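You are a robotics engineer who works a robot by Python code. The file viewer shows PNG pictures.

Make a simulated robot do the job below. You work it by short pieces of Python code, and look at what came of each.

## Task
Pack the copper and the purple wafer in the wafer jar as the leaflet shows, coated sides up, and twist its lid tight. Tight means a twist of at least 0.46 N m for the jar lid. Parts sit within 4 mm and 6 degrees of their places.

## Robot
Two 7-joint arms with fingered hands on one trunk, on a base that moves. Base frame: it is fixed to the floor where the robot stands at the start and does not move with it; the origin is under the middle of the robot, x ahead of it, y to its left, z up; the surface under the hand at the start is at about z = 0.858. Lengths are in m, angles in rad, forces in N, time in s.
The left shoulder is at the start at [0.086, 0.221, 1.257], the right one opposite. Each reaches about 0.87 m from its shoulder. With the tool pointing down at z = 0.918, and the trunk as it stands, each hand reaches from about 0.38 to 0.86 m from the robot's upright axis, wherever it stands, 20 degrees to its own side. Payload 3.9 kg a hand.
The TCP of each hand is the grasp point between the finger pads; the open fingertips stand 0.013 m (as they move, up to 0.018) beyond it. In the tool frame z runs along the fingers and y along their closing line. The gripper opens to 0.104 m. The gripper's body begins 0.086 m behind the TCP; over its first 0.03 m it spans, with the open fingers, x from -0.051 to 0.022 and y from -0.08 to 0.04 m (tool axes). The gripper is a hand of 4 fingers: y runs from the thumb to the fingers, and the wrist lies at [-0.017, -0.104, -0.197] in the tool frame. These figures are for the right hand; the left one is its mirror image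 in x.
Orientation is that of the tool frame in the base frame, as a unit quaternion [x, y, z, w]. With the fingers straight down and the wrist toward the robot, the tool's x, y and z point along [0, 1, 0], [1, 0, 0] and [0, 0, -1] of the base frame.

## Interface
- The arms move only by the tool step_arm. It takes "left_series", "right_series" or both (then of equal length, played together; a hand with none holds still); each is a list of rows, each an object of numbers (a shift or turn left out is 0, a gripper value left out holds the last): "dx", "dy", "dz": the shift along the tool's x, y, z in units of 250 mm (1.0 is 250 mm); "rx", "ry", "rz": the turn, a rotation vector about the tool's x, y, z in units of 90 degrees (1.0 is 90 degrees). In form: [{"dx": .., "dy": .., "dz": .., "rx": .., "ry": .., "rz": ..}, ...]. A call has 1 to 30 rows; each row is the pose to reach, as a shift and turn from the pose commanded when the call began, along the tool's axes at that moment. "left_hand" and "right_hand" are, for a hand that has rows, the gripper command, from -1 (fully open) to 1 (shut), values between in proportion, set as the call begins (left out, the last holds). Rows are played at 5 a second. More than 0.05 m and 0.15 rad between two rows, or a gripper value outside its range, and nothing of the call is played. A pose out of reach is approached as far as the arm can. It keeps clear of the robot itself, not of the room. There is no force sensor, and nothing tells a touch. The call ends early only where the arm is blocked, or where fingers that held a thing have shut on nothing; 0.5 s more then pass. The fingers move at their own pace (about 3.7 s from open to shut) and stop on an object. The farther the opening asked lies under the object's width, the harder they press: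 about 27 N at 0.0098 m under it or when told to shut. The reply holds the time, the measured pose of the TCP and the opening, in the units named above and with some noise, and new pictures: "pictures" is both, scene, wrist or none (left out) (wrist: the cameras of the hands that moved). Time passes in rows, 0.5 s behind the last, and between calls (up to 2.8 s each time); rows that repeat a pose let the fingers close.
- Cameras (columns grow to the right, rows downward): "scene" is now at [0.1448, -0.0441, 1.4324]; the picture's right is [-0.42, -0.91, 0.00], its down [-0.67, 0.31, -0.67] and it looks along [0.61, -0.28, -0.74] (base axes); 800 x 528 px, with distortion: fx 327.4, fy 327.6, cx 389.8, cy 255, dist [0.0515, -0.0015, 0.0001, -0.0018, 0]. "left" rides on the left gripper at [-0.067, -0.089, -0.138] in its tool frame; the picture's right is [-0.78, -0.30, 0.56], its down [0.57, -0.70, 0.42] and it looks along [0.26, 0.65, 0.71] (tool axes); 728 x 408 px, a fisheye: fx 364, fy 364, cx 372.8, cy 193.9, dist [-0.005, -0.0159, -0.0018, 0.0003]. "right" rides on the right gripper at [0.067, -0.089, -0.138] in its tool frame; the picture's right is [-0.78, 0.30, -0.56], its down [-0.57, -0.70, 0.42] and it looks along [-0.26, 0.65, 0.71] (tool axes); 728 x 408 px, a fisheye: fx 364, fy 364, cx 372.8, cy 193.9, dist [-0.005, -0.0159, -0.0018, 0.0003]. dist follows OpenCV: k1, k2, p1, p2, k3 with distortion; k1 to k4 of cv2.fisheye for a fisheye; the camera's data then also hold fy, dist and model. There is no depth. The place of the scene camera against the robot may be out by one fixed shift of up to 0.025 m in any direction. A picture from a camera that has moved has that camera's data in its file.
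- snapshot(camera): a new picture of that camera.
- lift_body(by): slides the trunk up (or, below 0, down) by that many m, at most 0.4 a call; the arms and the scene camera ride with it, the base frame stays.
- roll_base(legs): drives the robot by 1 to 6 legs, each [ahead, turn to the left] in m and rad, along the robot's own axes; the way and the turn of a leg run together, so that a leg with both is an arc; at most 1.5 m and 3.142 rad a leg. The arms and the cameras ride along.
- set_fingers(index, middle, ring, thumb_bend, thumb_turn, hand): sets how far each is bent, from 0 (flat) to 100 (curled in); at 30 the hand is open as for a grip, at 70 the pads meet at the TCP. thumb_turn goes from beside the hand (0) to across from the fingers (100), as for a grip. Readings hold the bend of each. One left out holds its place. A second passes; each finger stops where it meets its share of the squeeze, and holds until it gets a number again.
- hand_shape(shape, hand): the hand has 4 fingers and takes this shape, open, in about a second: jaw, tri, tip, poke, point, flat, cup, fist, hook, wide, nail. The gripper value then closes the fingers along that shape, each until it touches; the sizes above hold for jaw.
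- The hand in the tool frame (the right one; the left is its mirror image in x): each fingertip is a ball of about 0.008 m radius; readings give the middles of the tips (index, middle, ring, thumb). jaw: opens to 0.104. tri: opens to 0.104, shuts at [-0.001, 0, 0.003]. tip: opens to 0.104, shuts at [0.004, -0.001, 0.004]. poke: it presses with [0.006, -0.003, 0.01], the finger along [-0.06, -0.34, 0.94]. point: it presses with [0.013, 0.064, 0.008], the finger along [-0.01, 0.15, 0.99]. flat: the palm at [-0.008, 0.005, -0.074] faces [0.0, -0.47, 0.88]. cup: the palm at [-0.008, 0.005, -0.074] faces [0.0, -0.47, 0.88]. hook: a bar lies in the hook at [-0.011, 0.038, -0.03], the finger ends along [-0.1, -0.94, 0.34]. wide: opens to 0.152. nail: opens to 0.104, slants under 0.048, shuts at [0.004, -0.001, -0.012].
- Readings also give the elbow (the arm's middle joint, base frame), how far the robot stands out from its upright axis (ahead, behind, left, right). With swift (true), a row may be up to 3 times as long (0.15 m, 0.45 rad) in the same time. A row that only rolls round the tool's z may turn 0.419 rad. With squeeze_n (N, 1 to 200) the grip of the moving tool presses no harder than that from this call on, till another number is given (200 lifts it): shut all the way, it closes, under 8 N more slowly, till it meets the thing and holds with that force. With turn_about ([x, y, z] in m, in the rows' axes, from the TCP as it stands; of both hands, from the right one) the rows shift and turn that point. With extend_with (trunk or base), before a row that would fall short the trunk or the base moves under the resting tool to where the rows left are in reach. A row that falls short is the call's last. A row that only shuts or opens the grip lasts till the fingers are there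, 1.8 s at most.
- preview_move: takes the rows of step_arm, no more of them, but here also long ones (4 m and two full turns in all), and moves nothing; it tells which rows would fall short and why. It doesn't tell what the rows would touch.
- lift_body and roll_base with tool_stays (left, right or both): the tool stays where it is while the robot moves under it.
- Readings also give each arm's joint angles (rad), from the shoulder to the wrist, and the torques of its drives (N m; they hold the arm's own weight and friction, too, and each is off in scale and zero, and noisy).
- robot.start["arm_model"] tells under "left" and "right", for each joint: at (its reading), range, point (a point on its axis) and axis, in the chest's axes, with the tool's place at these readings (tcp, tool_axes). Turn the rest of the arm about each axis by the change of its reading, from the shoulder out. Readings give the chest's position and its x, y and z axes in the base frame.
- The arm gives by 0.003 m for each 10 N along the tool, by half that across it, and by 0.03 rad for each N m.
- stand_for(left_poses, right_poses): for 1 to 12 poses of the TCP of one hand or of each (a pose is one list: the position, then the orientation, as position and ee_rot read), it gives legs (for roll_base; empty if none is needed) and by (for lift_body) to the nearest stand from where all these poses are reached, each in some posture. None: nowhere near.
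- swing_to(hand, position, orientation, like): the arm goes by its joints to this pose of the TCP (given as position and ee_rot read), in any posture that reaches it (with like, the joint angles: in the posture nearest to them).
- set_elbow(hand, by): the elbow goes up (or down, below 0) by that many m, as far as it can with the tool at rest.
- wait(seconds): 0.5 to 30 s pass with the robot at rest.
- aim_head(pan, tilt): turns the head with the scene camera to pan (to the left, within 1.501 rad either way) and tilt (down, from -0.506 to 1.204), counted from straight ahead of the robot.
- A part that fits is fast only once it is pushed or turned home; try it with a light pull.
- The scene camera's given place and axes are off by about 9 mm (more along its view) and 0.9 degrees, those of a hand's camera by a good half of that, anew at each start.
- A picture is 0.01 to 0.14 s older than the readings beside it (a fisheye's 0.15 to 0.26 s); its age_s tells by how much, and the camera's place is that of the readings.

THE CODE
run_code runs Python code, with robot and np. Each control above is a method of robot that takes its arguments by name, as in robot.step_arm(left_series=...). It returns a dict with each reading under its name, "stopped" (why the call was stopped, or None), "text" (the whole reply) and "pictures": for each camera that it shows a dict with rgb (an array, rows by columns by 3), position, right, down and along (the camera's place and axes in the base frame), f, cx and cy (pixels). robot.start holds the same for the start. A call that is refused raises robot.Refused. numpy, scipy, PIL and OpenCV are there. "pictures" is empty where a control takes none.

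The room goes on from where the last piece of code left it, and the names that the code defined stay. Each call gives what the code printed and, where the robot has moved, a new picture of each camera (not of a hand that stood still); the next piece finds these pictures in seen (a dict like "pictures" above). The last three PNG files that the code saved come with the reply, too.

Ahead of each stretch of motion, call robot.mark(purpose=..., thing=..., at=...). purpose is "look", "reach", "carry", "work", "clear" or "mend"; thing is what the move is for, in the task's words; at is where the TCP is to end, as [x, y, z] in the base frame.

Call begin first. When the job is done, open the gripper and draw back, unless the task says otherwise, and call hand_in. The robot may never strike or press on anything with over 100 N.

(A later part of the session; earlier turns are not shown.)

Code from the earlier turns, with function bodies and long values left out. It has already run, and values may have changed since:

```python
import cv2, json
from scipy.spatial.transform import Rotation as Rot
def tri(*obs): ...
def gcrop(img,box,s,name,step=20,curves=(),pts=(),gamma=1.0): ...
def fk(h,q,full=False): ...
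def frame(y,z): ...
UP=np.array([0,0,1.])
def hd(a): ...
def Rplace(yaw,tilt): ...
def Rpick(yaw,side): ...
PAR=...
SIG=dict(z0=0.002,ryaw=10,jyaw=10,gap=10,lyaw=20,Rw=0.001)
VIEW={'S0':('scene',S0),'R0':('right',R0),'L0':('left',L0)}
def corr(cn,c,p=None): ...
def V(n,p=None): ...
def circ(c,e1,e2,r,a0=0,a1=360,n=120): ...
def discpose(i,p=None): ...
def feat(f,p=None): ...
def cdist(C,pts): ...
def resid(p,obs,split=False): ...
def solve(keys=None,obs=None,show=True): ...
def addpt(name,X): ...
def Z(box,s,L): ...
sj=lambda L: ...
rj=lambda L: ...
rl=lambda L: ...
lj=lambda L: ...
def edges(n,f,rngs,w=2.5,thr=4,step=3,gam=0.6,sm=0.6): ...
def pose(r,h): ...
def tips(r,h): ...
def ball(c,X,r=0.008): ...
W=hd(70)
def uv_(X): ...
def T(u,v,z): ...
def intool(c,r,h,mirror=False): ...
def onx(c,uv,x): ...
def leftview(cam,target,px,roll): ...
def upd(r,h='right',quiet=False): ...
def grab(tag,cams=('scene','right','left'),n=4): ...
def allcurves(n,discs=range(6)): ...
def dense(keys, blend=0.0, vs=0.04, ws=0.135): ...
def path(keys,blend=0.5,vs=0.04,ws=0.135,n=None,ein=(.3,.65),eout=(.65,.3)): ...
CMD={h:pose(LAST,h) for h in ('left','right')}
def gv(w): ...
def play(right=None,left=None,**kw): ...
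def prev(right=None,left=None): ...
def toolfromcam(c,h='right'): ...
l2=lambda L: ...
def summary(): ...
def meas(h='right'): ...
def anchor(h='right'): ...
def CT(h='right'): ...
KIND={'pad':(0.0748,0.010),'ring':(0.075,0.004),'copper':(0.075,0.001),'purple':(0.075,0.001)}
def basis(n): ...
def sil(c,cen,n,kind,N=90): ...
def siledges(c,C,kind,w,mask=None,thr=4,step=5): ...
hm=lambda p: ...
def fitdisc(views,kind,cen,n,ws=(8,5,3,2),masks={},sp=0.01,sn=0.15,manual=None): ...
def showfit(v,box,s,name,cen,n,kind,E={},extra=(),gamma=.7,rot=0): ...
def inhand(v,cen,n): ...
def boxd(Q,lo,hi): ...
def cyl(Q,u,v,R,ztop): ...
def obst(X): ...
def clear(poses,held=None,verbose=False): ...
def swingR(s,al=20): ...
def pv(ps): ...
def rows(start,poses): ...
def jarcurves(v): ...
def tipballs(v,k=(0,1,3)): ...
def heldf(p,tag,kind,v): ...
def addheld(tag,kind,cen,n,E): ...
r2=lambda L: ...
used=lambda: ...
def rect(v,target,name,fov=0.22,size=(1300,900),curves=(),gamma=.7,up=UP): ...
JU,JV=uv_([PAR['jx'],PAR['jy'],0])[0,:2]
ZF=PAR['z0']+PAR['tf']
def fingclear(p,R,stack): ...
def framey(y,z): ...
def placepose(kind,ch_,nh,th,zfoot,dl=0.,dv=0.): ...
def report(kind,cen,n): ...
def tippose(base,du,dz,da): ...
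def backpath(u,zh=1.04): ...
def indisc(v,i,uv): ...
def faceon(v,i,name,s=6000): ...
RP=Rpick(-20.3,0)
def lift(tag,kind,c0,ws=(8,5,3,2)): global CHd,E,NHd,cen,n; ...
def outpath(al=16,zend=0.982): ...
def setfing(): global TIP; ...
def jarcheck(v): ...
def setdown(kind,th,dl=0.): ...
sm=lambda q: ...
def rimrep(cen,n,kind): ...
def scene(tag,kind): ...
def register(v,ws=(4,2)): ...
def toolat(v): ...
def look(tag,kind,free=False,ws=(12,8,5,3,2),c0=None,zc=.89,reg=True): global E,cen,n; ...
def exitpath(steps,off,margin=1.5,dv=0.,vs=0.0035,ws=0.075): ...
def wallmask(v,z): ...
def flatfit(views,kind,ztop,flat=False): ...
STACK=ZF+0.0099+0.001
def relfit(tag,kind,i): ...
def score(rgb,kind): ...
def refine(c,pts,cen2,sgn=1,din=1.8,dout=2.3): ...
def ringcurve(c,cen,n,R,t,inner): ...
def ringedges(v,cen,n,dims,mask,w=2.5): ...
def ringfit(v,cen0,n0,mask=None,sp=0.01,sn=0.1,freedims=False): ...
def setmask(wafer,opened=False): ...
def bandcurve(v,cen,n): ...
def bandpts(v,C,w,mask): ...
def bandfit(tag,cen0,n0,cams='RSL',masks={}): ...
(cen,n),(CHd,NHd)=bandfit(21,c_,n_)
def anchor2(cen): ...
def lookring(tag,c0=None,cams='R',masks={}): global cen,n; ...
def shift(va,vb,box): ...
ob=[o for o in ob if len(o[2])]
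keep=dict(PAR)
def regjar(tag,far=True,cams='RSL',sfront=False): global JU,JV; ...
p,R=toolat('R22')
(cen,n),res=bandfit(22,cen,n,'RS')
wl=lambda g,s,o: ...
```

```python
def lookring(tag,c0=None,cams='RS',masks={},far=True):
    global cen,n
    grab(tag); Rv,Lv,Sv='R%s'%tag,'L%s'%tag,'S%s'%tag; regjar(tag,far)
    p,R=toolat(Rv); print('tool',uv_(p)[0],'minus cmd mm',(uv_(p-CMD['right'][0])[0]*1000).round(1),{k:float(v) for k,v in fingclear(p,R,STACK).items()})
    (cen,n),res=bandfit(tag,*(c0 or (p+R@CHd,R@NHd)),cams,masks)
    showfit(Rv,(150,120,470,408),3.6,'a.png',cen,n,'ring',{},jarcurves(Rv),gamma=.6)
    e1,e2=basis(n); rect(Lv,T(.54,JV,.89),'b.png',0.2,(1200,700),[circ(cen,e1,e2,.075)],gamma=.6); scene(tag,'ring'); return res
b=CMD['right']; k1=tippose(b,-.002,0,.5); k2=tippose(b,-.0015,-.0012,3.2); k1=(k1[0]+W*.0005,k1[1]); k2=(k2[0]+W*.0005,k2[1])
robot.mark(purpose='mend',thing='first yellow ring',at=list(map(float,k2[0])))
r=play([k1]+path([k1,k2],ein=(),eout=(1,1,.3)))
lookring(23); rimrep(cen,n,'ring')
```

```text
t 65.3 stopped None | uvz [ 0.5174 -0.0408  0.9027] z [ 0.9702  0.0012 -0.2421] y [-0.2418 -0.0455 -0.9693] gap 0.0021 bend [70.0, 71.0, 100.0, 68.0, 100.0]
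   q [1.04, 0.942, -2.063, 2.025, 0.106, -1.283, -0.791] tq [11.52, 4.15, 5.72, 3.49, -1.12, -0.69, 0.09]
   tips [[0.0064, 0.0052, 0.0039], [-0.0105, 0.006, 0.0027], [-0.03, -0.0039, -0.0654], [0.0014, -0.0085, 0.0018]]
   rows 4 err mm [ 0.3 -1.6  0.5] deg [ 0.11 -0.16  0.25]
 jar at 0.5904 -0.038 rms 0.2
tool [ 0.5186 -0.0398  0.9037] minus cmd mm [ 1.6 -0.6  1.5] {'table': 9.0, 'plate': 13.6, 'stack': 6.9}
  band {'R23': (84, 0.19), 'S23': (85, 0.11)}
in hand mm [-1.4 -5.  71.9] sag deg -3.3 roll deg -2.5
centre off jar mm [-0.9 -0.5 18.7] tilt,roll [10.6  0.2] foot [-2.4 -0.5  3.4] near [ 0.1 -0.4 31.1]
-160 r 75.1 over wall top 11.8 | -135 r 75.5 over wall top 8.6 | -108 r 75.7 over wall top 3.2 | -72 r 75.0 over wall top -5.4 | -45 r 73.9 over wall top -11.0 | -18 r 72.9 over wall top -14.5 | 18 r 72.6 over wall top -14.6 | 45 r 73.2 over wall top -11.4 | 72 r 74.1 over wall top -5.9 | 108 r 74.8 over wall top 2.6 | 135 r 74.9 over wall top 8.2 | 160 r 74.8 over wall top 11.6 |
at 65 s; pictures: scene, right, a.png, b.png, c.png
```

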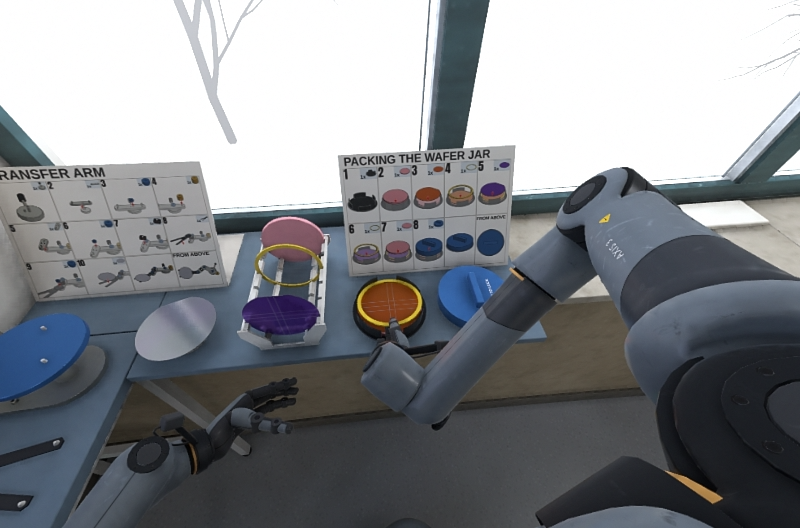

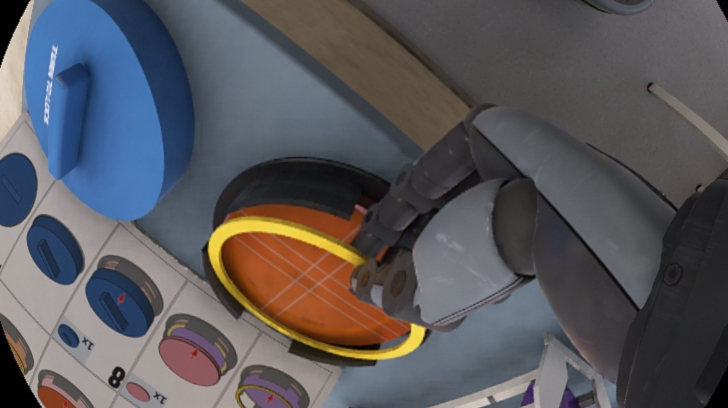

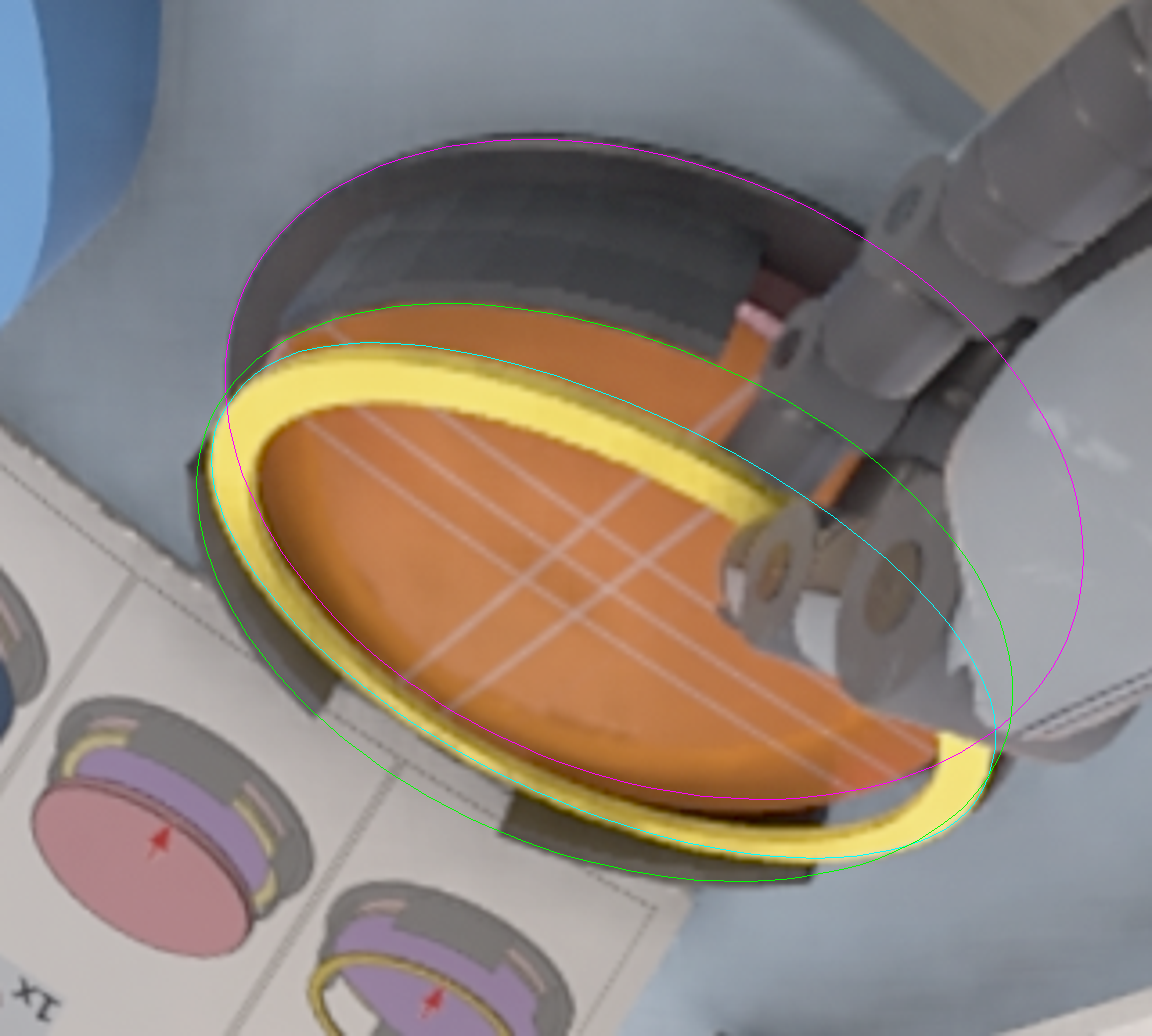

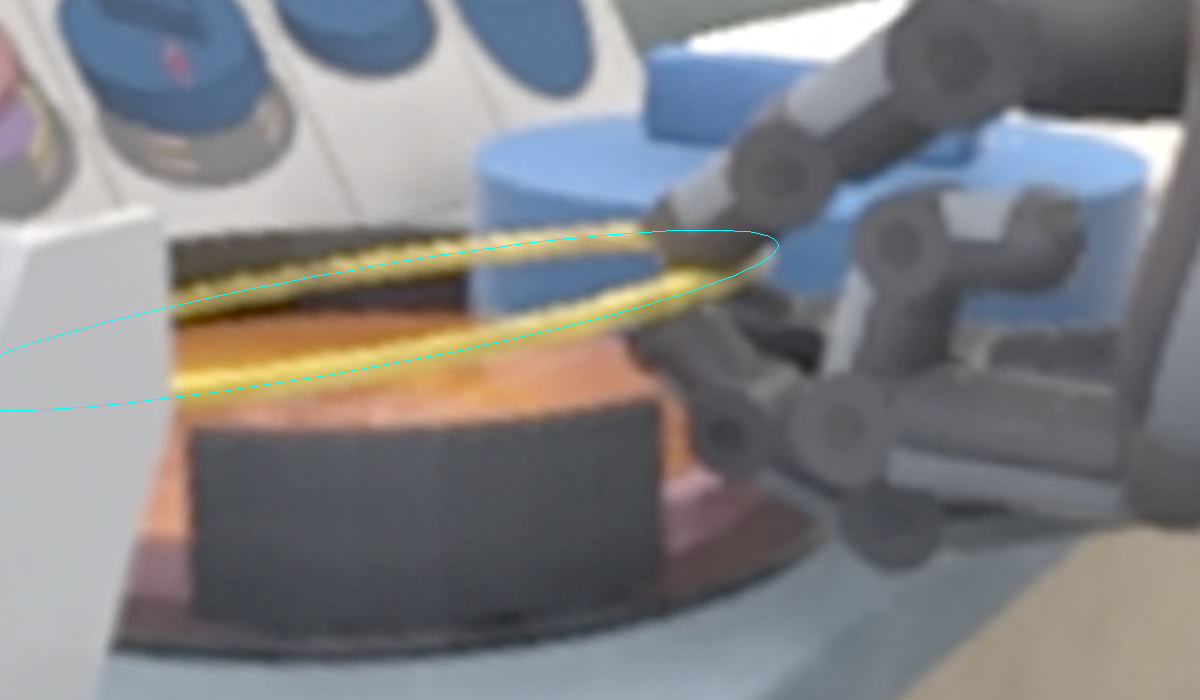

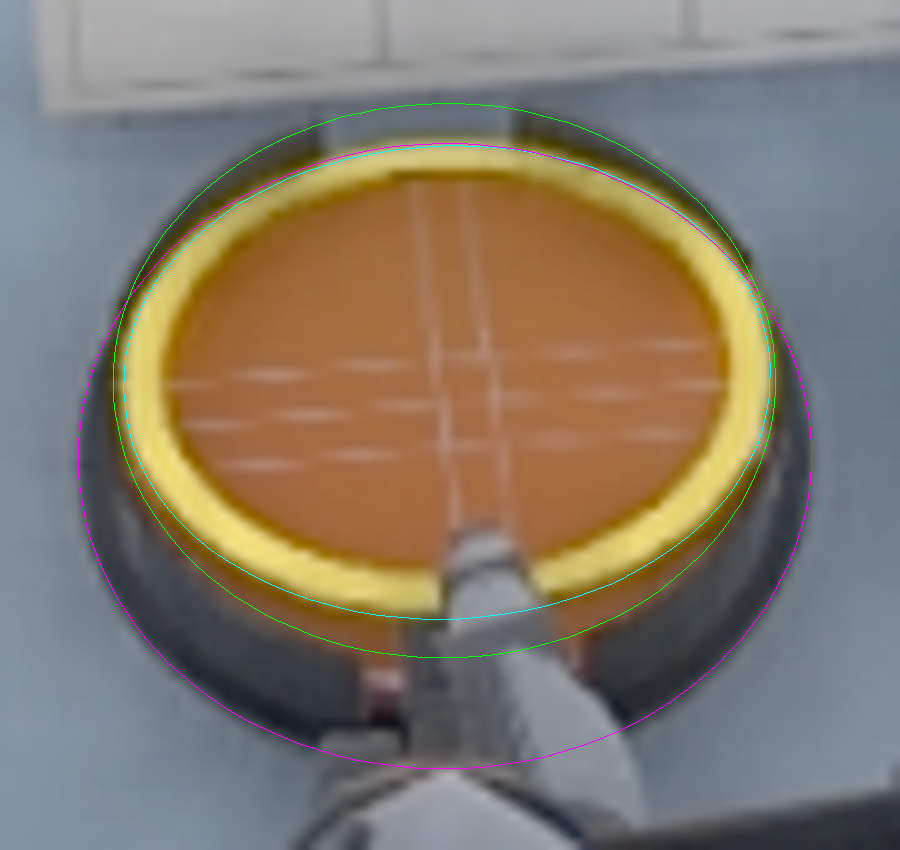

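```python
b=CMD['right']; k1=(b[0]+T(.001,.0009,-.003),b[1]); k2=(b[0]+T(.0029,.0012,-.004),b[1])
robot.mark(purpose='carry',thing='first yellow ring',at=list(map(float,k2[0])))
r=play([k1,k2,k2])
r=upd(robot.set_fingers(thumb_bend=58,hand='right')); setfing(); setmask(False,True)
lookring(24,(cen+T(.002,0,-.004),n)); rimrep(cen,n,'ring')
```

```text
t 66.0 stopped None | uvz [ 0.5207 -0.0382  0.8976] z [ 0.9702  0.0012 -0.2421] y [-0.2418 -0.0455 -0.9693] gap 0.0021 bend [70.0, 71.0, 100.0, 68.0, 100.0]
   q [1.035, 0.932, -2.061, 2.005, 0.108, -1.272, -0.791] tq [12.22, 4.77, 5.73, 3.24, -1.06, -0.56, -0.01]
   tips [[0.0064, 0.0052, 0.0039], [-0.0105, 0.006, 0.0027], [-0.03, -0.0039, -0.0654], [0.0014, -0.0085, 0.0018]]
   rows 3 err mm [ 0.7 -0.2 -0.6] deg [ 0.11 -0.16  0.25]
t 67.2 stopped None | uvz [ 0.5212 -0.0384  0.8977] z [ 0.9702  0.0012 -0.2421] y [-0.2418 -0.0455 -0.9693] gap 0.0171 bend [70.0, 70.0, 100.0, 60.0, 100.0]
   q [1.035, 0.932, -2.061, 2.004, 0.106, -1.272, -0.791] tq [12.11, 4.54, 5.54, 3.26, -1.0, -0.57, 0.04]
   tips [[0.0077, 0.0069, 0.003], [-0.011, 0.0064, 0.0039], [-0.03, -0.0039, -0.0654], [-0.0018, -0.0243, 0.0029]]
 jar at 0.5918 -0.0378 rms 0.26
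tool [ 0.5219 -0.0391  0.899 ] minus cmd mm [ 1.9 -1.1  0.9] {'table': 4.2, 'plate': 8.6, 'stack': 1.7}
  band {'R24': (70, 0.2), 'S24': (75, 0.11)}
in hand mm [-1.4 -6.4 71.7] sag deg -3.3 roll deg -1.9
centre off jar mm [ 1.1  0.1 15.4] tilt,roll [10.8  0.9] foot [-0.5 -0.1 -0.1] near [ 2.2  0.3 27.9]
-160 r 72.9 over wall top 8.8 | -135 r 73.6 over wall top 6.0 | -108 r 74.5 over wall top 0.7 | -72 r 75.1 over wall top -8.0 | -45 r 75.0 over wall top -13.8 | -18 r 74.7 over wall top -17.7 | 18 r 74.6 over wall top -18.4 | 45 r 74.9 over wall top -15.4 | 72 r 75.1 over wall top -10.1 | 108 r 74.7 over wall top -1.5 | 135 r 73.9 over wall top 4.4 | 160 r 73.1 over wall top 8.1 |
at 67 s; pictures: scene, right, a.png, b.png, c.png
```

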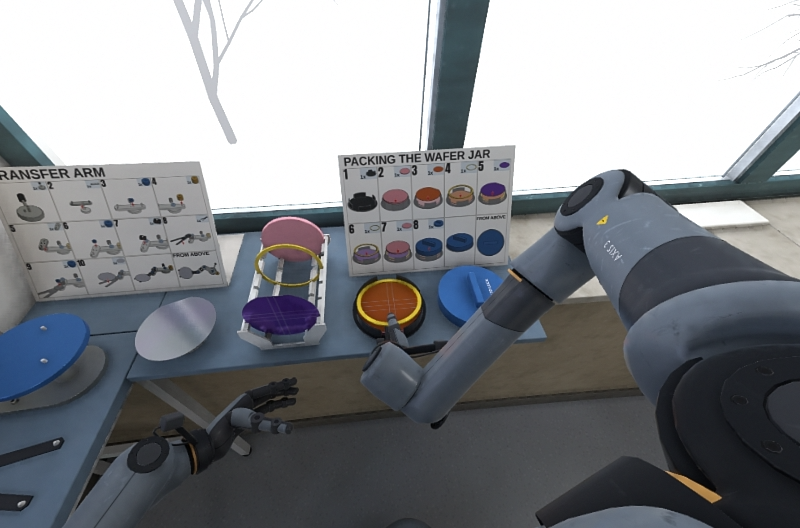

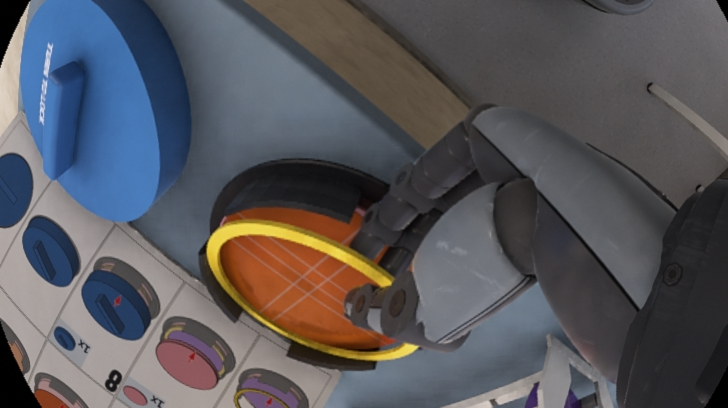

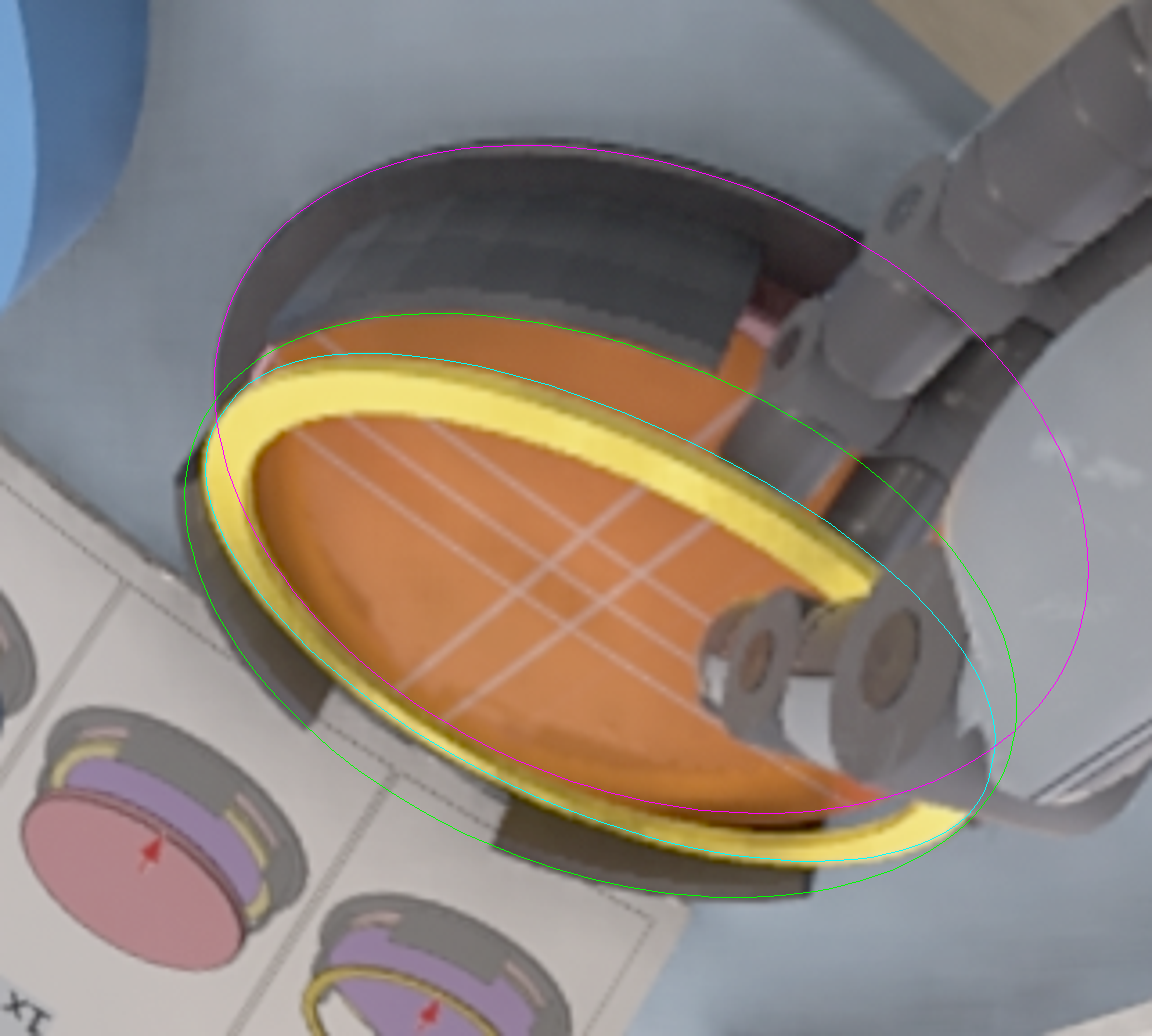

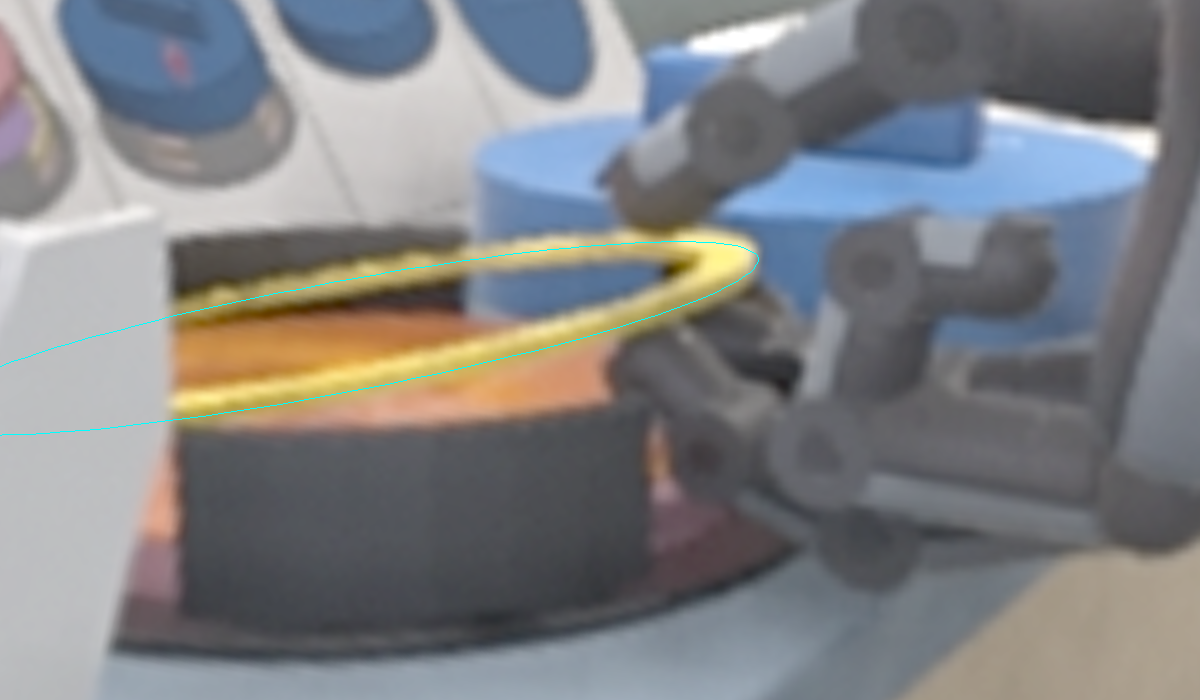

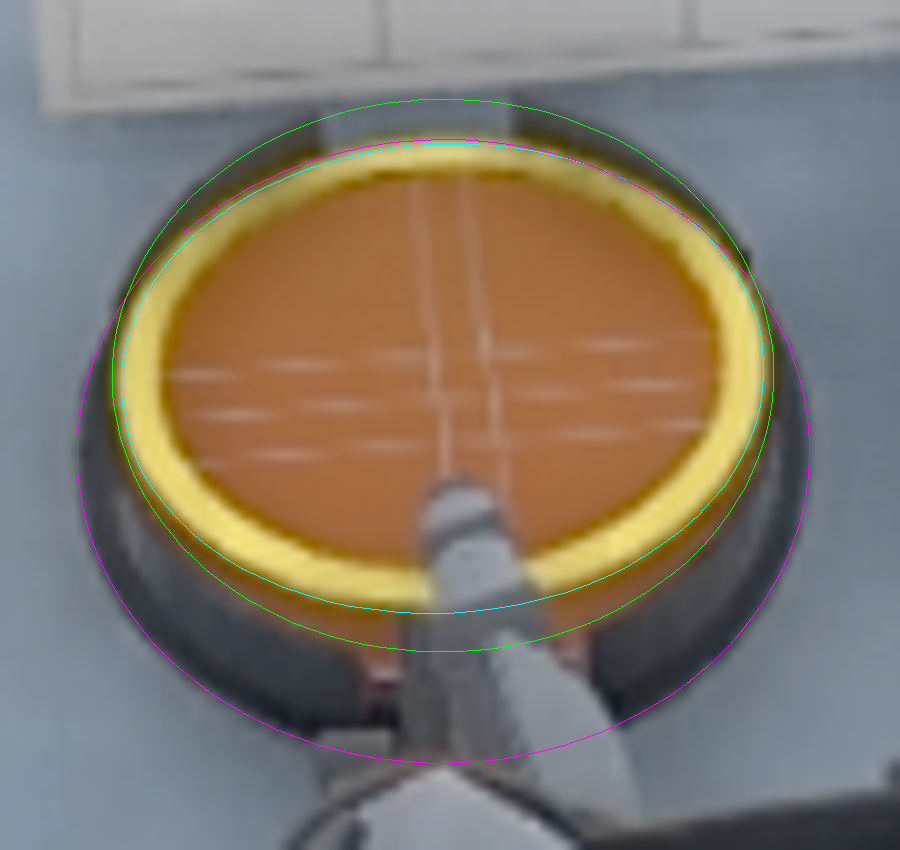

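```python
ps=exitpath([(-.0027,14),(-.0055,26),(-.010,28),(-.015,28),(-.021,28)],T(.0015,-.0007,.0004),margin=1.2)
t1=pv(ps); print(t1); assert t1=='every row is in reach'
robot.mark(purpose='clear',thing='first yellow ring',at=list(map(float,ps[-1][0])))
r=play(ps)
grab(25); regjar(25,far=False,cams='RL')
def flatring(tag,cams,zc):
    masks={}
    for c in cams:
        wm=wallmask(c+str(tag),zc); masks[c]=(lambda q,wm=wm,c=c:wm(q) or wm(q+[0,-4]) or wm(q+[0,3]) or (c=='R' and hm(q)))
    return bandfit(tag,T(JU,JV,zc),-UP,cams,masks)
(cen,n),_=flatring(25,'R',STACK+.0015)
showfit('R25',(130,160,470,408),3.6,'a.png',T(JU,JV,STACK+.0015),UP,'ring',{},jarcurves('R25'),gamma=.6)
rect('L25',T(.54,JV,.88),'b.png',0.17,(1300,700),[],gamma=.6);
```

```text
[-68.5   0.3  17.6] 16.0 {'table': 4.2, 'plate': 8.7, 'stack': 1.5}
[-69.4   0.3  15.4] 21.0 {'table': 5.2, 'plate': 9.4, 'stack': 1.8}
[-70.2   0.3  13.3] 25.0 {'table': 6.5, 'plate': 8.3, 'stack': 2.2}
[-71.1   0.3  11.4] 29.0 {'table': 8.2, 'plate': 7.4, 'stack': 1.2}
[-72.1   0.3  10. ] 33.0 {'table': 9.8, 'plate': 7.1, 'stack': 1.1}
[-73.1   0.3   8.6] 38.0 {'table': 9.6, 'plate': 7.0, 'stack': 1.3}
[-76.1   0.3   7.5] 41.0 {'table': 9.5, 'plate': 7.5, 'stack': 0.9}
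[-79.4   0.3   6.3] 42.0 {'table': 8.4, 'plate': 8.1, 'stack': 0.9}
[-82.3   0.3   4.3] 42.0 {'table': 6.5, 'plate': 6.6, 'stack': 1.5}
[-85.6   0.3   3.5] 42.0 {'table': 5.7, 'plate': 7.1, 'stack': 4.2}
[-89.1   0.3   3.5] 42.0 {'table': 5.7, 'plate': 7.9, 'stack': 7.5}
every row is in reach
t 69.8 stopped None | uvz [ 0.5035 -0.0388  0.8819] z [ 0.7381 -0.0024 -0.6747] y [-0.6741 -0.0444 -0.7373] gap 0.019 bend [70.0, 70.0, 100.0, 60.0, 100.0]
   q [1.178, 1.035, -1.981, 2.068, 0.754, -0.958, -1.176] tq [13.65, 4.25, 6.85, 2.96, -0.75, -0.27, 0.09]
   tips [[0.0074, 0.0061, 0.0031], [-0.011, 0.0064, 0.0039], [-0.03, -0.0039, -0.0654], [-0.0021, -0.0262, 0.0024]]
   rows 11 err mm [ 0.8 -0.8 -1.3] deg [ 0.02  0.26 -0.  ]
 jar at 0.5916 -0.0375 rms 0.28
  band {'R25': (37, 0.13)}
in hand mm [  1.7 -52.3  70.4] sag deg -42.4 roll deg -2.7
centre off jar mm [ 0.8 -0.5  1.9] tilt,roll [-0.1  0.1] foot [ 0.8 -0.5  0.5] near [ 0.8 -0.5  0.3]
at 70 s; pictures: scene, right, a.png, b.png
```

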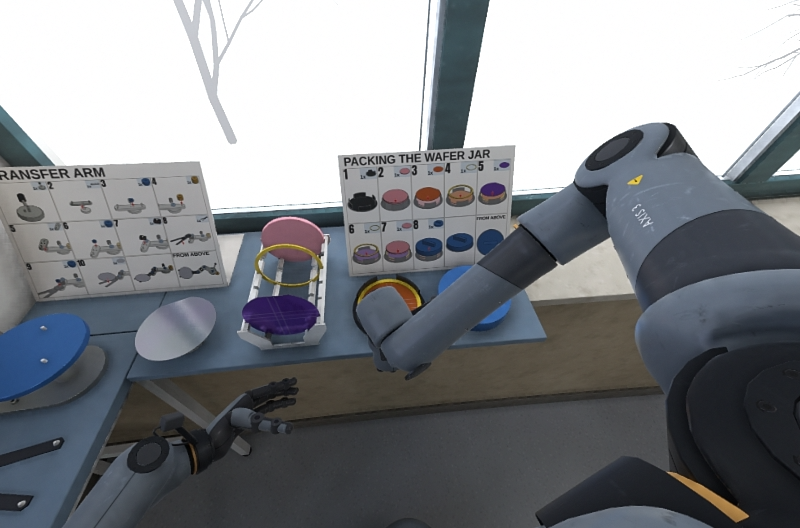

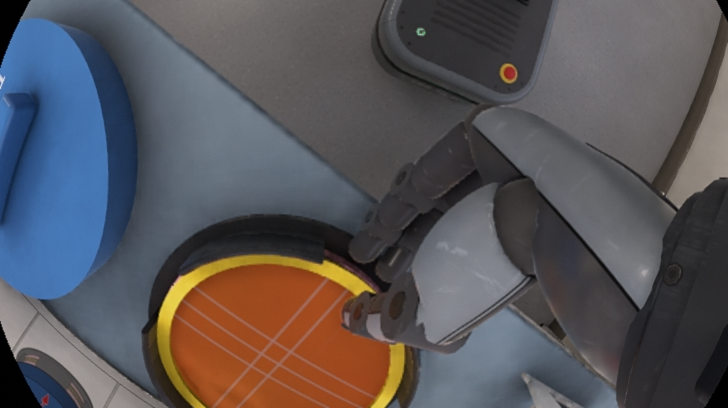

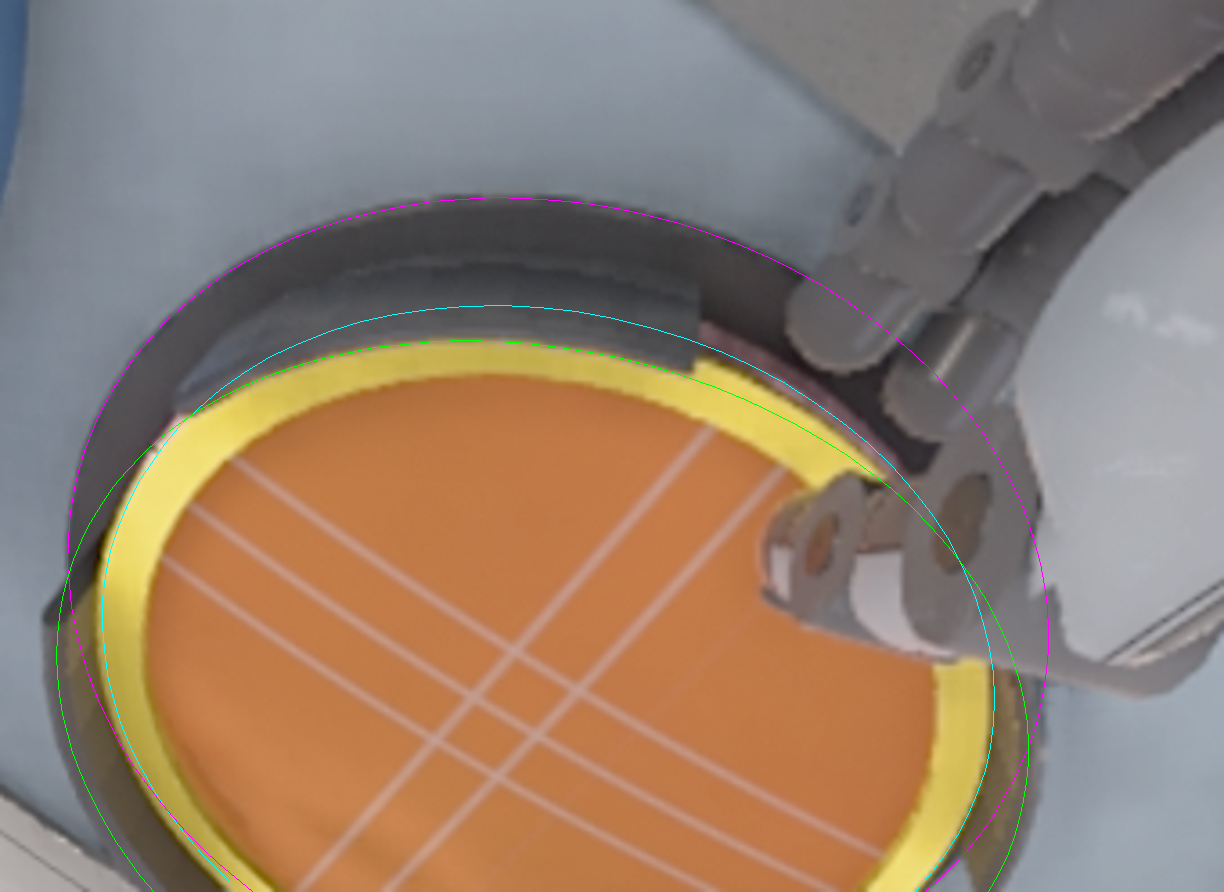

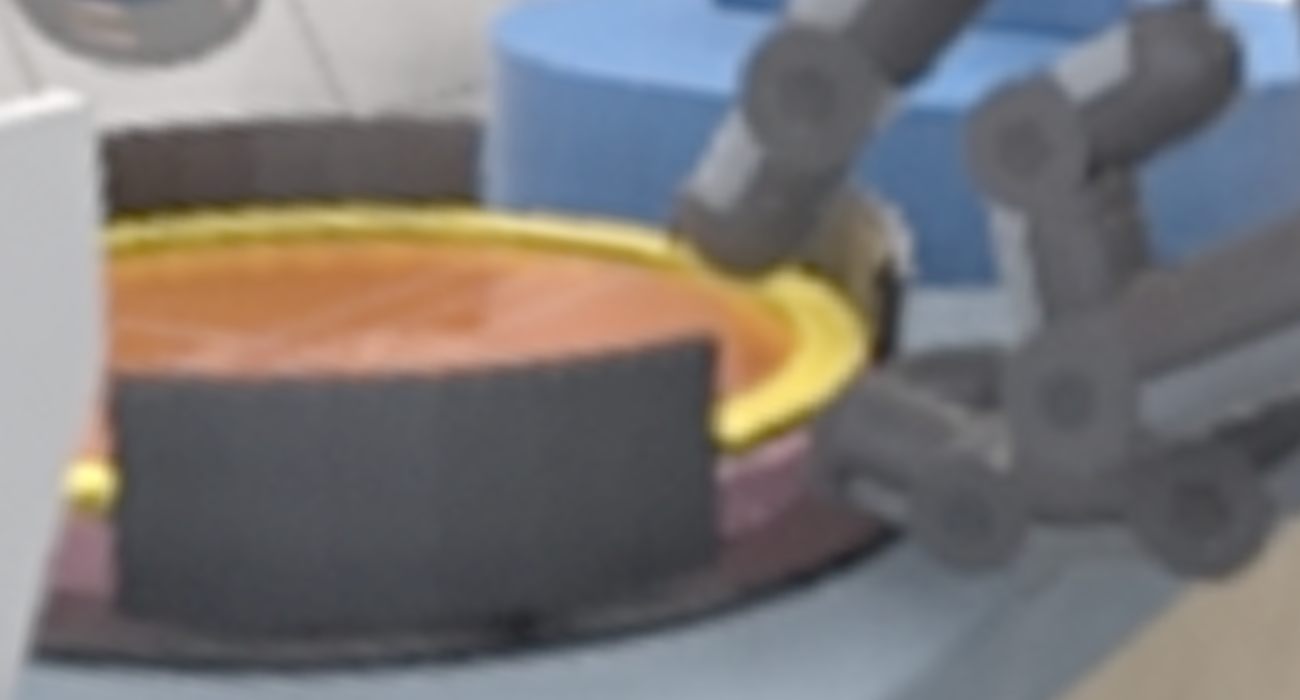

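```python
STACK=ZF+0.0099+0.001+0.0032
robot.mark(purpose='reach',thing='purple wafer',at=list(map(float,T(.540,.187,1.009))))
ps=backpath(.540,1.038); clear(ps); t1=pv(ps); print(t1)
assert t1=='every row is in reach'
r=play(ps,right_hand=gv(0.020))
grab(26); setmask(True,True)
print(uv_(toolat('R26')[0])); top=relfit(26,'purple',0)
c=V('S26'); gcrop(c['rgb'],(345,265,435,350),10,'b.png',0,gamma=.7)
```

```text
clearance mm,row {'rack': (75, 4), 'table': (19, 0), 'discs': (-2, 24), 'leaflet': (178, 0), 'jar': (-11, 0), 'lid': (115, 0), 'left': (99, 0)} rows 25
every row is in reach
t 75.1 stopped None | uvz [0.5402 0.1859 1.0372] z [-0.0033  0.0023 -1.    ] y [ 1.     -0.0036 -0.0033] gap 0.0189 bend [63.0, 62.0, 95.0, 63.0, 100.0]
   q [1.058, 0.604, -1.33, 1.82, 0.527, -1.592, 1.801] tq [16.45, 2.92, 8.93, 3.34, -1.58, -0.13, 0.14]
   tips [[0.0083, 0.017, 0.0043], [-0.0108, 0.0183, 0.0037], [-0.0298, -0.0071, -0.0548], [0.0001, -0.0185, 0.0033]]
   rows 25 err mm [ 0.2 -1.1 -0.8] deg [0.13 0.19 0.1 ]
[[0.5409 0.1871 1.0361]]
  R26 60 pts, median 0.11 outliers 0
in hand mm [-0.3  0.4 94.1] sag deg 0.0 roll deg -0.9
top in tool mm [-0.3  0.4 19.1] world [[0.5411 0.1872 0.942 ]]
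at 75 s; pictures: scene, right, a.png, b.png
```

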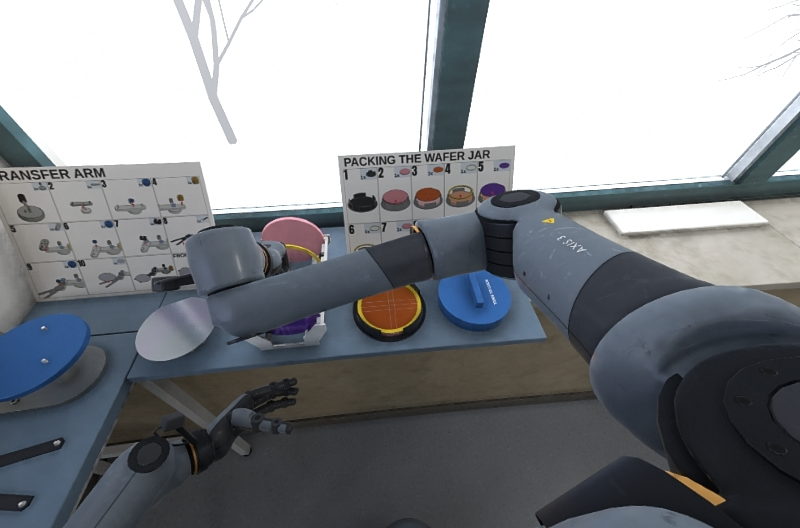

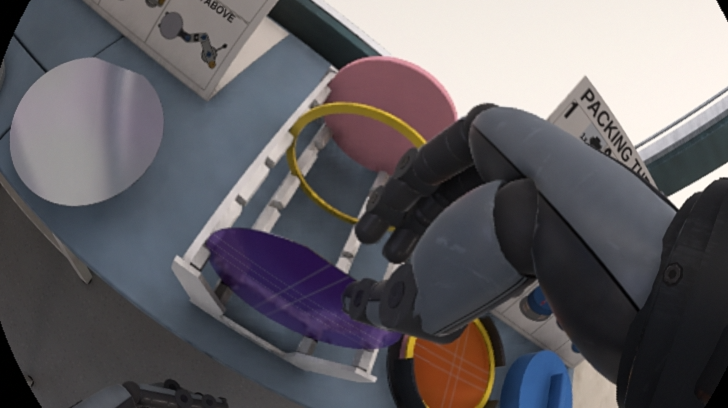

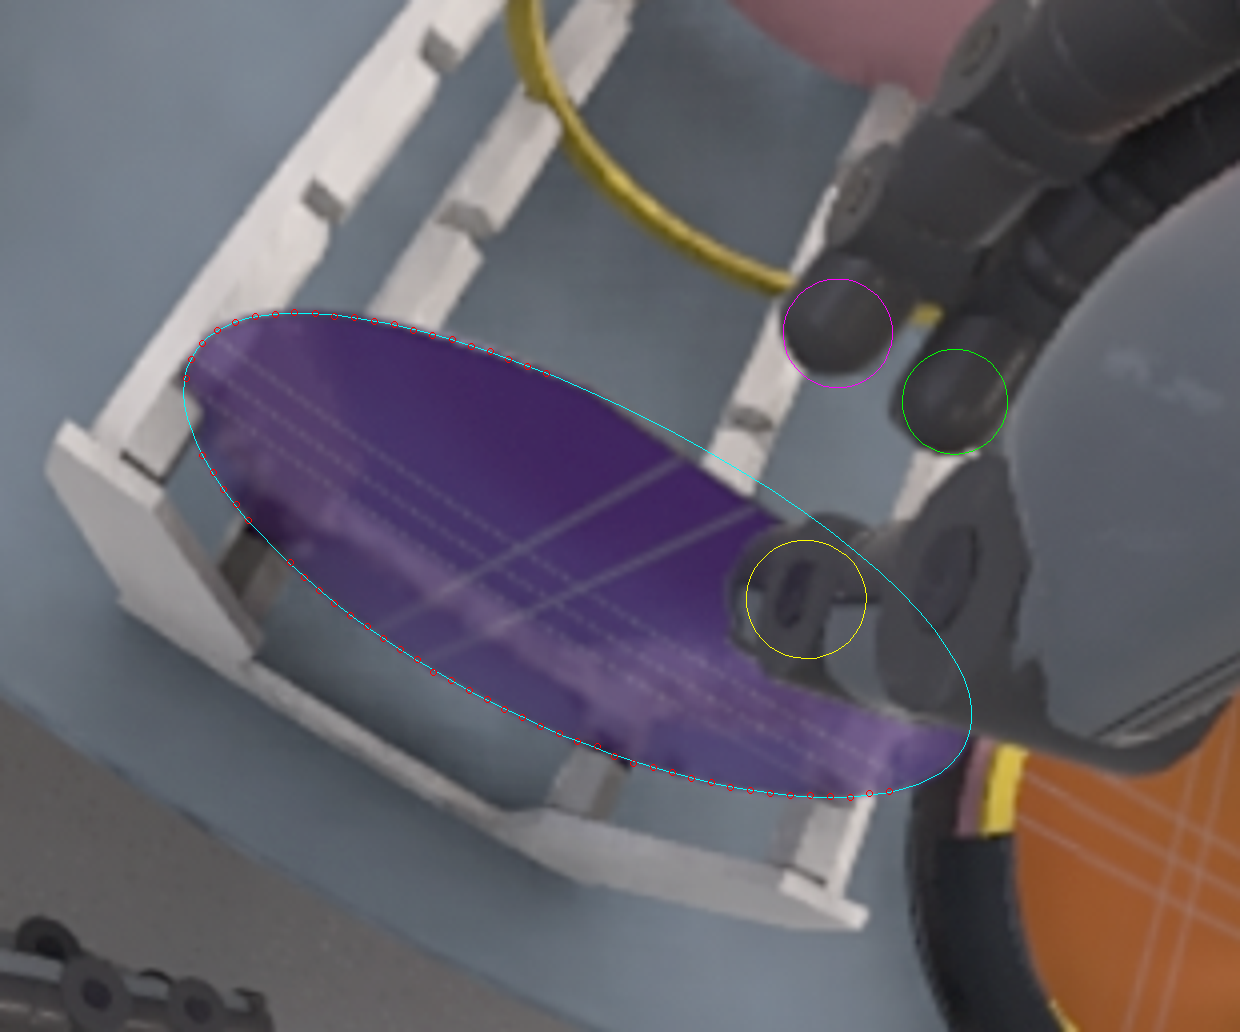

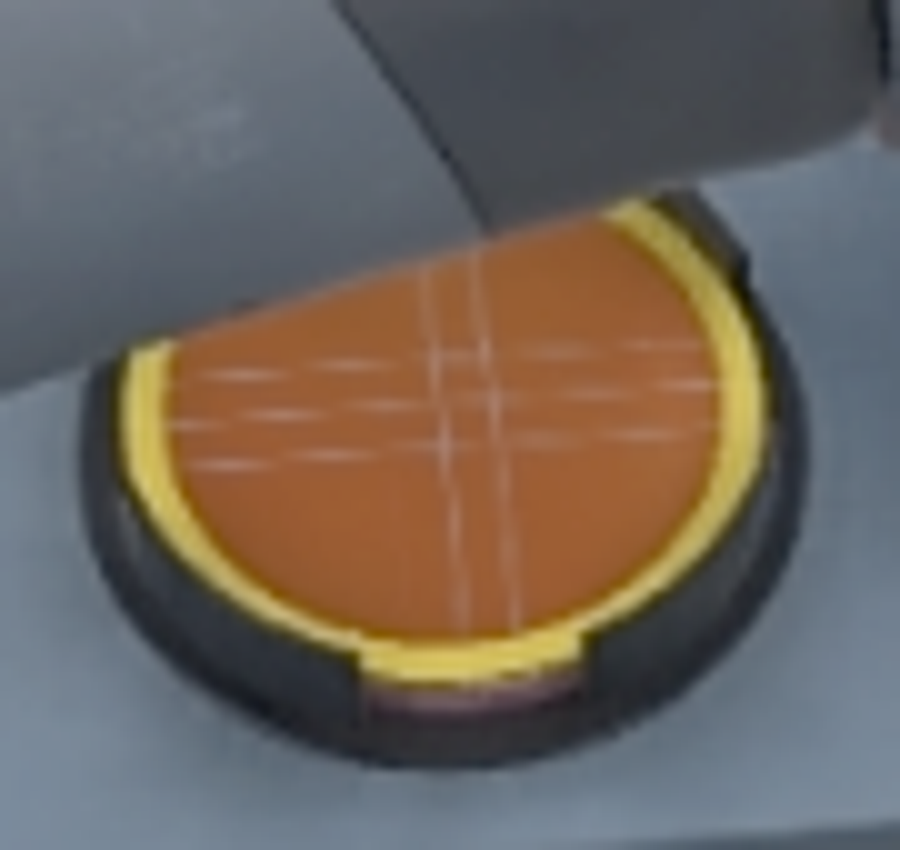

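```python
r=play(path([CMD['right'],(T(.5405,.187,1.0102),RP)],vs=0.02,ein=(.5,),eout=(.7,.3,.1)))
assert np.linalg.norm(pose(r,'right')[0]-CMD['right'][0])<0.003
r=play([CMD['right']],right_hand=1.0,squeeze_n=8)
assert r['stopped'] is None and r['right_finger_gap']<0.003
robot.mark(purpose='carry',thing='purple wafer',at=list(map(float,T(.53,JV,.905))))
setmask(True)
lift(27,'purple',np.array([-.001,-0.0015,0.064]))
INRACK=[3,5]
def outpath(al=12,zend=0.965,uend=.522,roll=3.5):
    q=uv_(CMD['right'][0])[0]; u=q[0]; Re=swingR(1,al)@Rot.from_euler('z',-roll,degrees=True).as_matrix()
    keys=[CMD['right'],(T(u,.16,1.175),swingR(0.02,al)),(T(.53+(u-.53)*.8,.06,1.17),swingR(.25,al)),(T(.53+(u-.53)*.38,-.03,1.10),swingR(.55,al)),(T(.53+(u-.53)*.08,-.046,1.03),swingR(.8,al)),(T(uend,JV-.001,zend),Re)]
    return path(keys,blend=1.0)
ps=outpath(12,.968,.528,4); clear(ps,(CHd,NHd)); print(pv(ps)); print(uv_(ps[-1][1][:,1]))
```

```text
t 76.2 stopped None | uvz [0.5418 0.1871 1.0092] z [-0.0016  0.0012 -1.    ] y [ 1.     -0.0036 -0.0016] gap 0.0189 bend [63.0, 62.0, 95.0, 63.0, 100.0]
   q [1.025, 0.581, -1.365, 1.772, 0.482, -1.546, 1.812] tq [16.01, 2.39, 8.89, 3.41, -1.47, -0.06, 0.11]
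   tips [[0.0083, 0.017, 0.0043], [-0.0108, 0.0183, 0.0037], [-0.0298, -0.0071, -0.0548], [0.0001, -0.0185, 0.0033]]
   rows 4 err mm [ 1.3  0.1 -1. ] deg [0.07 0.09 0.1 ]
t 77.5 stopped None | uvz [0.5416 0.1871 1.0094] z [-0.0016  0.0012 -1.    ] y [ 1.     -0.0036 -0.0016] gap 0.0 bend [70.0, 70.0, 96.0, 70.0, 100.0]
   q [1.025, 0.583, -1.365, 1.772, 0.482, -1.545, 1.812] tq [15.98, 2.64, 9.17, 3.15, -1.73, -0.12, 0.18]
   tips [[0.0069, 0.0066, 0.004], [-0.0112, 0.0057, 0.0043], [-0.0294, -0.0064, -0.0567], [0.0003, -0.0072, 0.0031]]
   rows 1 err mm [ 1.1  0.1 -0.8] deg [0.07 0.09 0.1 ]
t 79.3 stopped None | uvz [0.5412 0.1869 1.1056] z [-0.0021  0.0039 -1.    ] y [ 1.     -0.0036 -0.0021] gap 0.0 bend [70.0, 71.0, 100.0, 70.0, 100.0]
   q [1.136, 0.641, -1.236, 1.899, 0.635, -1.693, 1.758] tq [16.82, 3.42, 9.68, 2.46, -1.47, -0.17, 0.07]
   tips [[0.0073, 0.0059, 0.0048], [-0.0112, 0.0057, 0.0043], [-0.0298, -0.005, -0.0654], [0.0003, -0.0072, 0.0031]]
   rows 7 err mm [ 0.7 -0.1  0.4] deg [0.23 0.12 0.1 ]
  R27 70 pts, median 0.15 outliers 0
in hand mm [-2.8 -2.3 63.1] sag deg -2.4 roll deg -1.9
clearance mm,row {'rack': (33, 0), 'table': (71, 26), 'discs': (87, 26), 'leaflet': (62, 26), 'jar': (40, 26), 'lid': (57, 23), 'left': (100, 0)} rows 27
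every row is in reach
[[-0.2076 -0.069  -0.9758]]
at 79 s; pictures: scene, right, a.png
```

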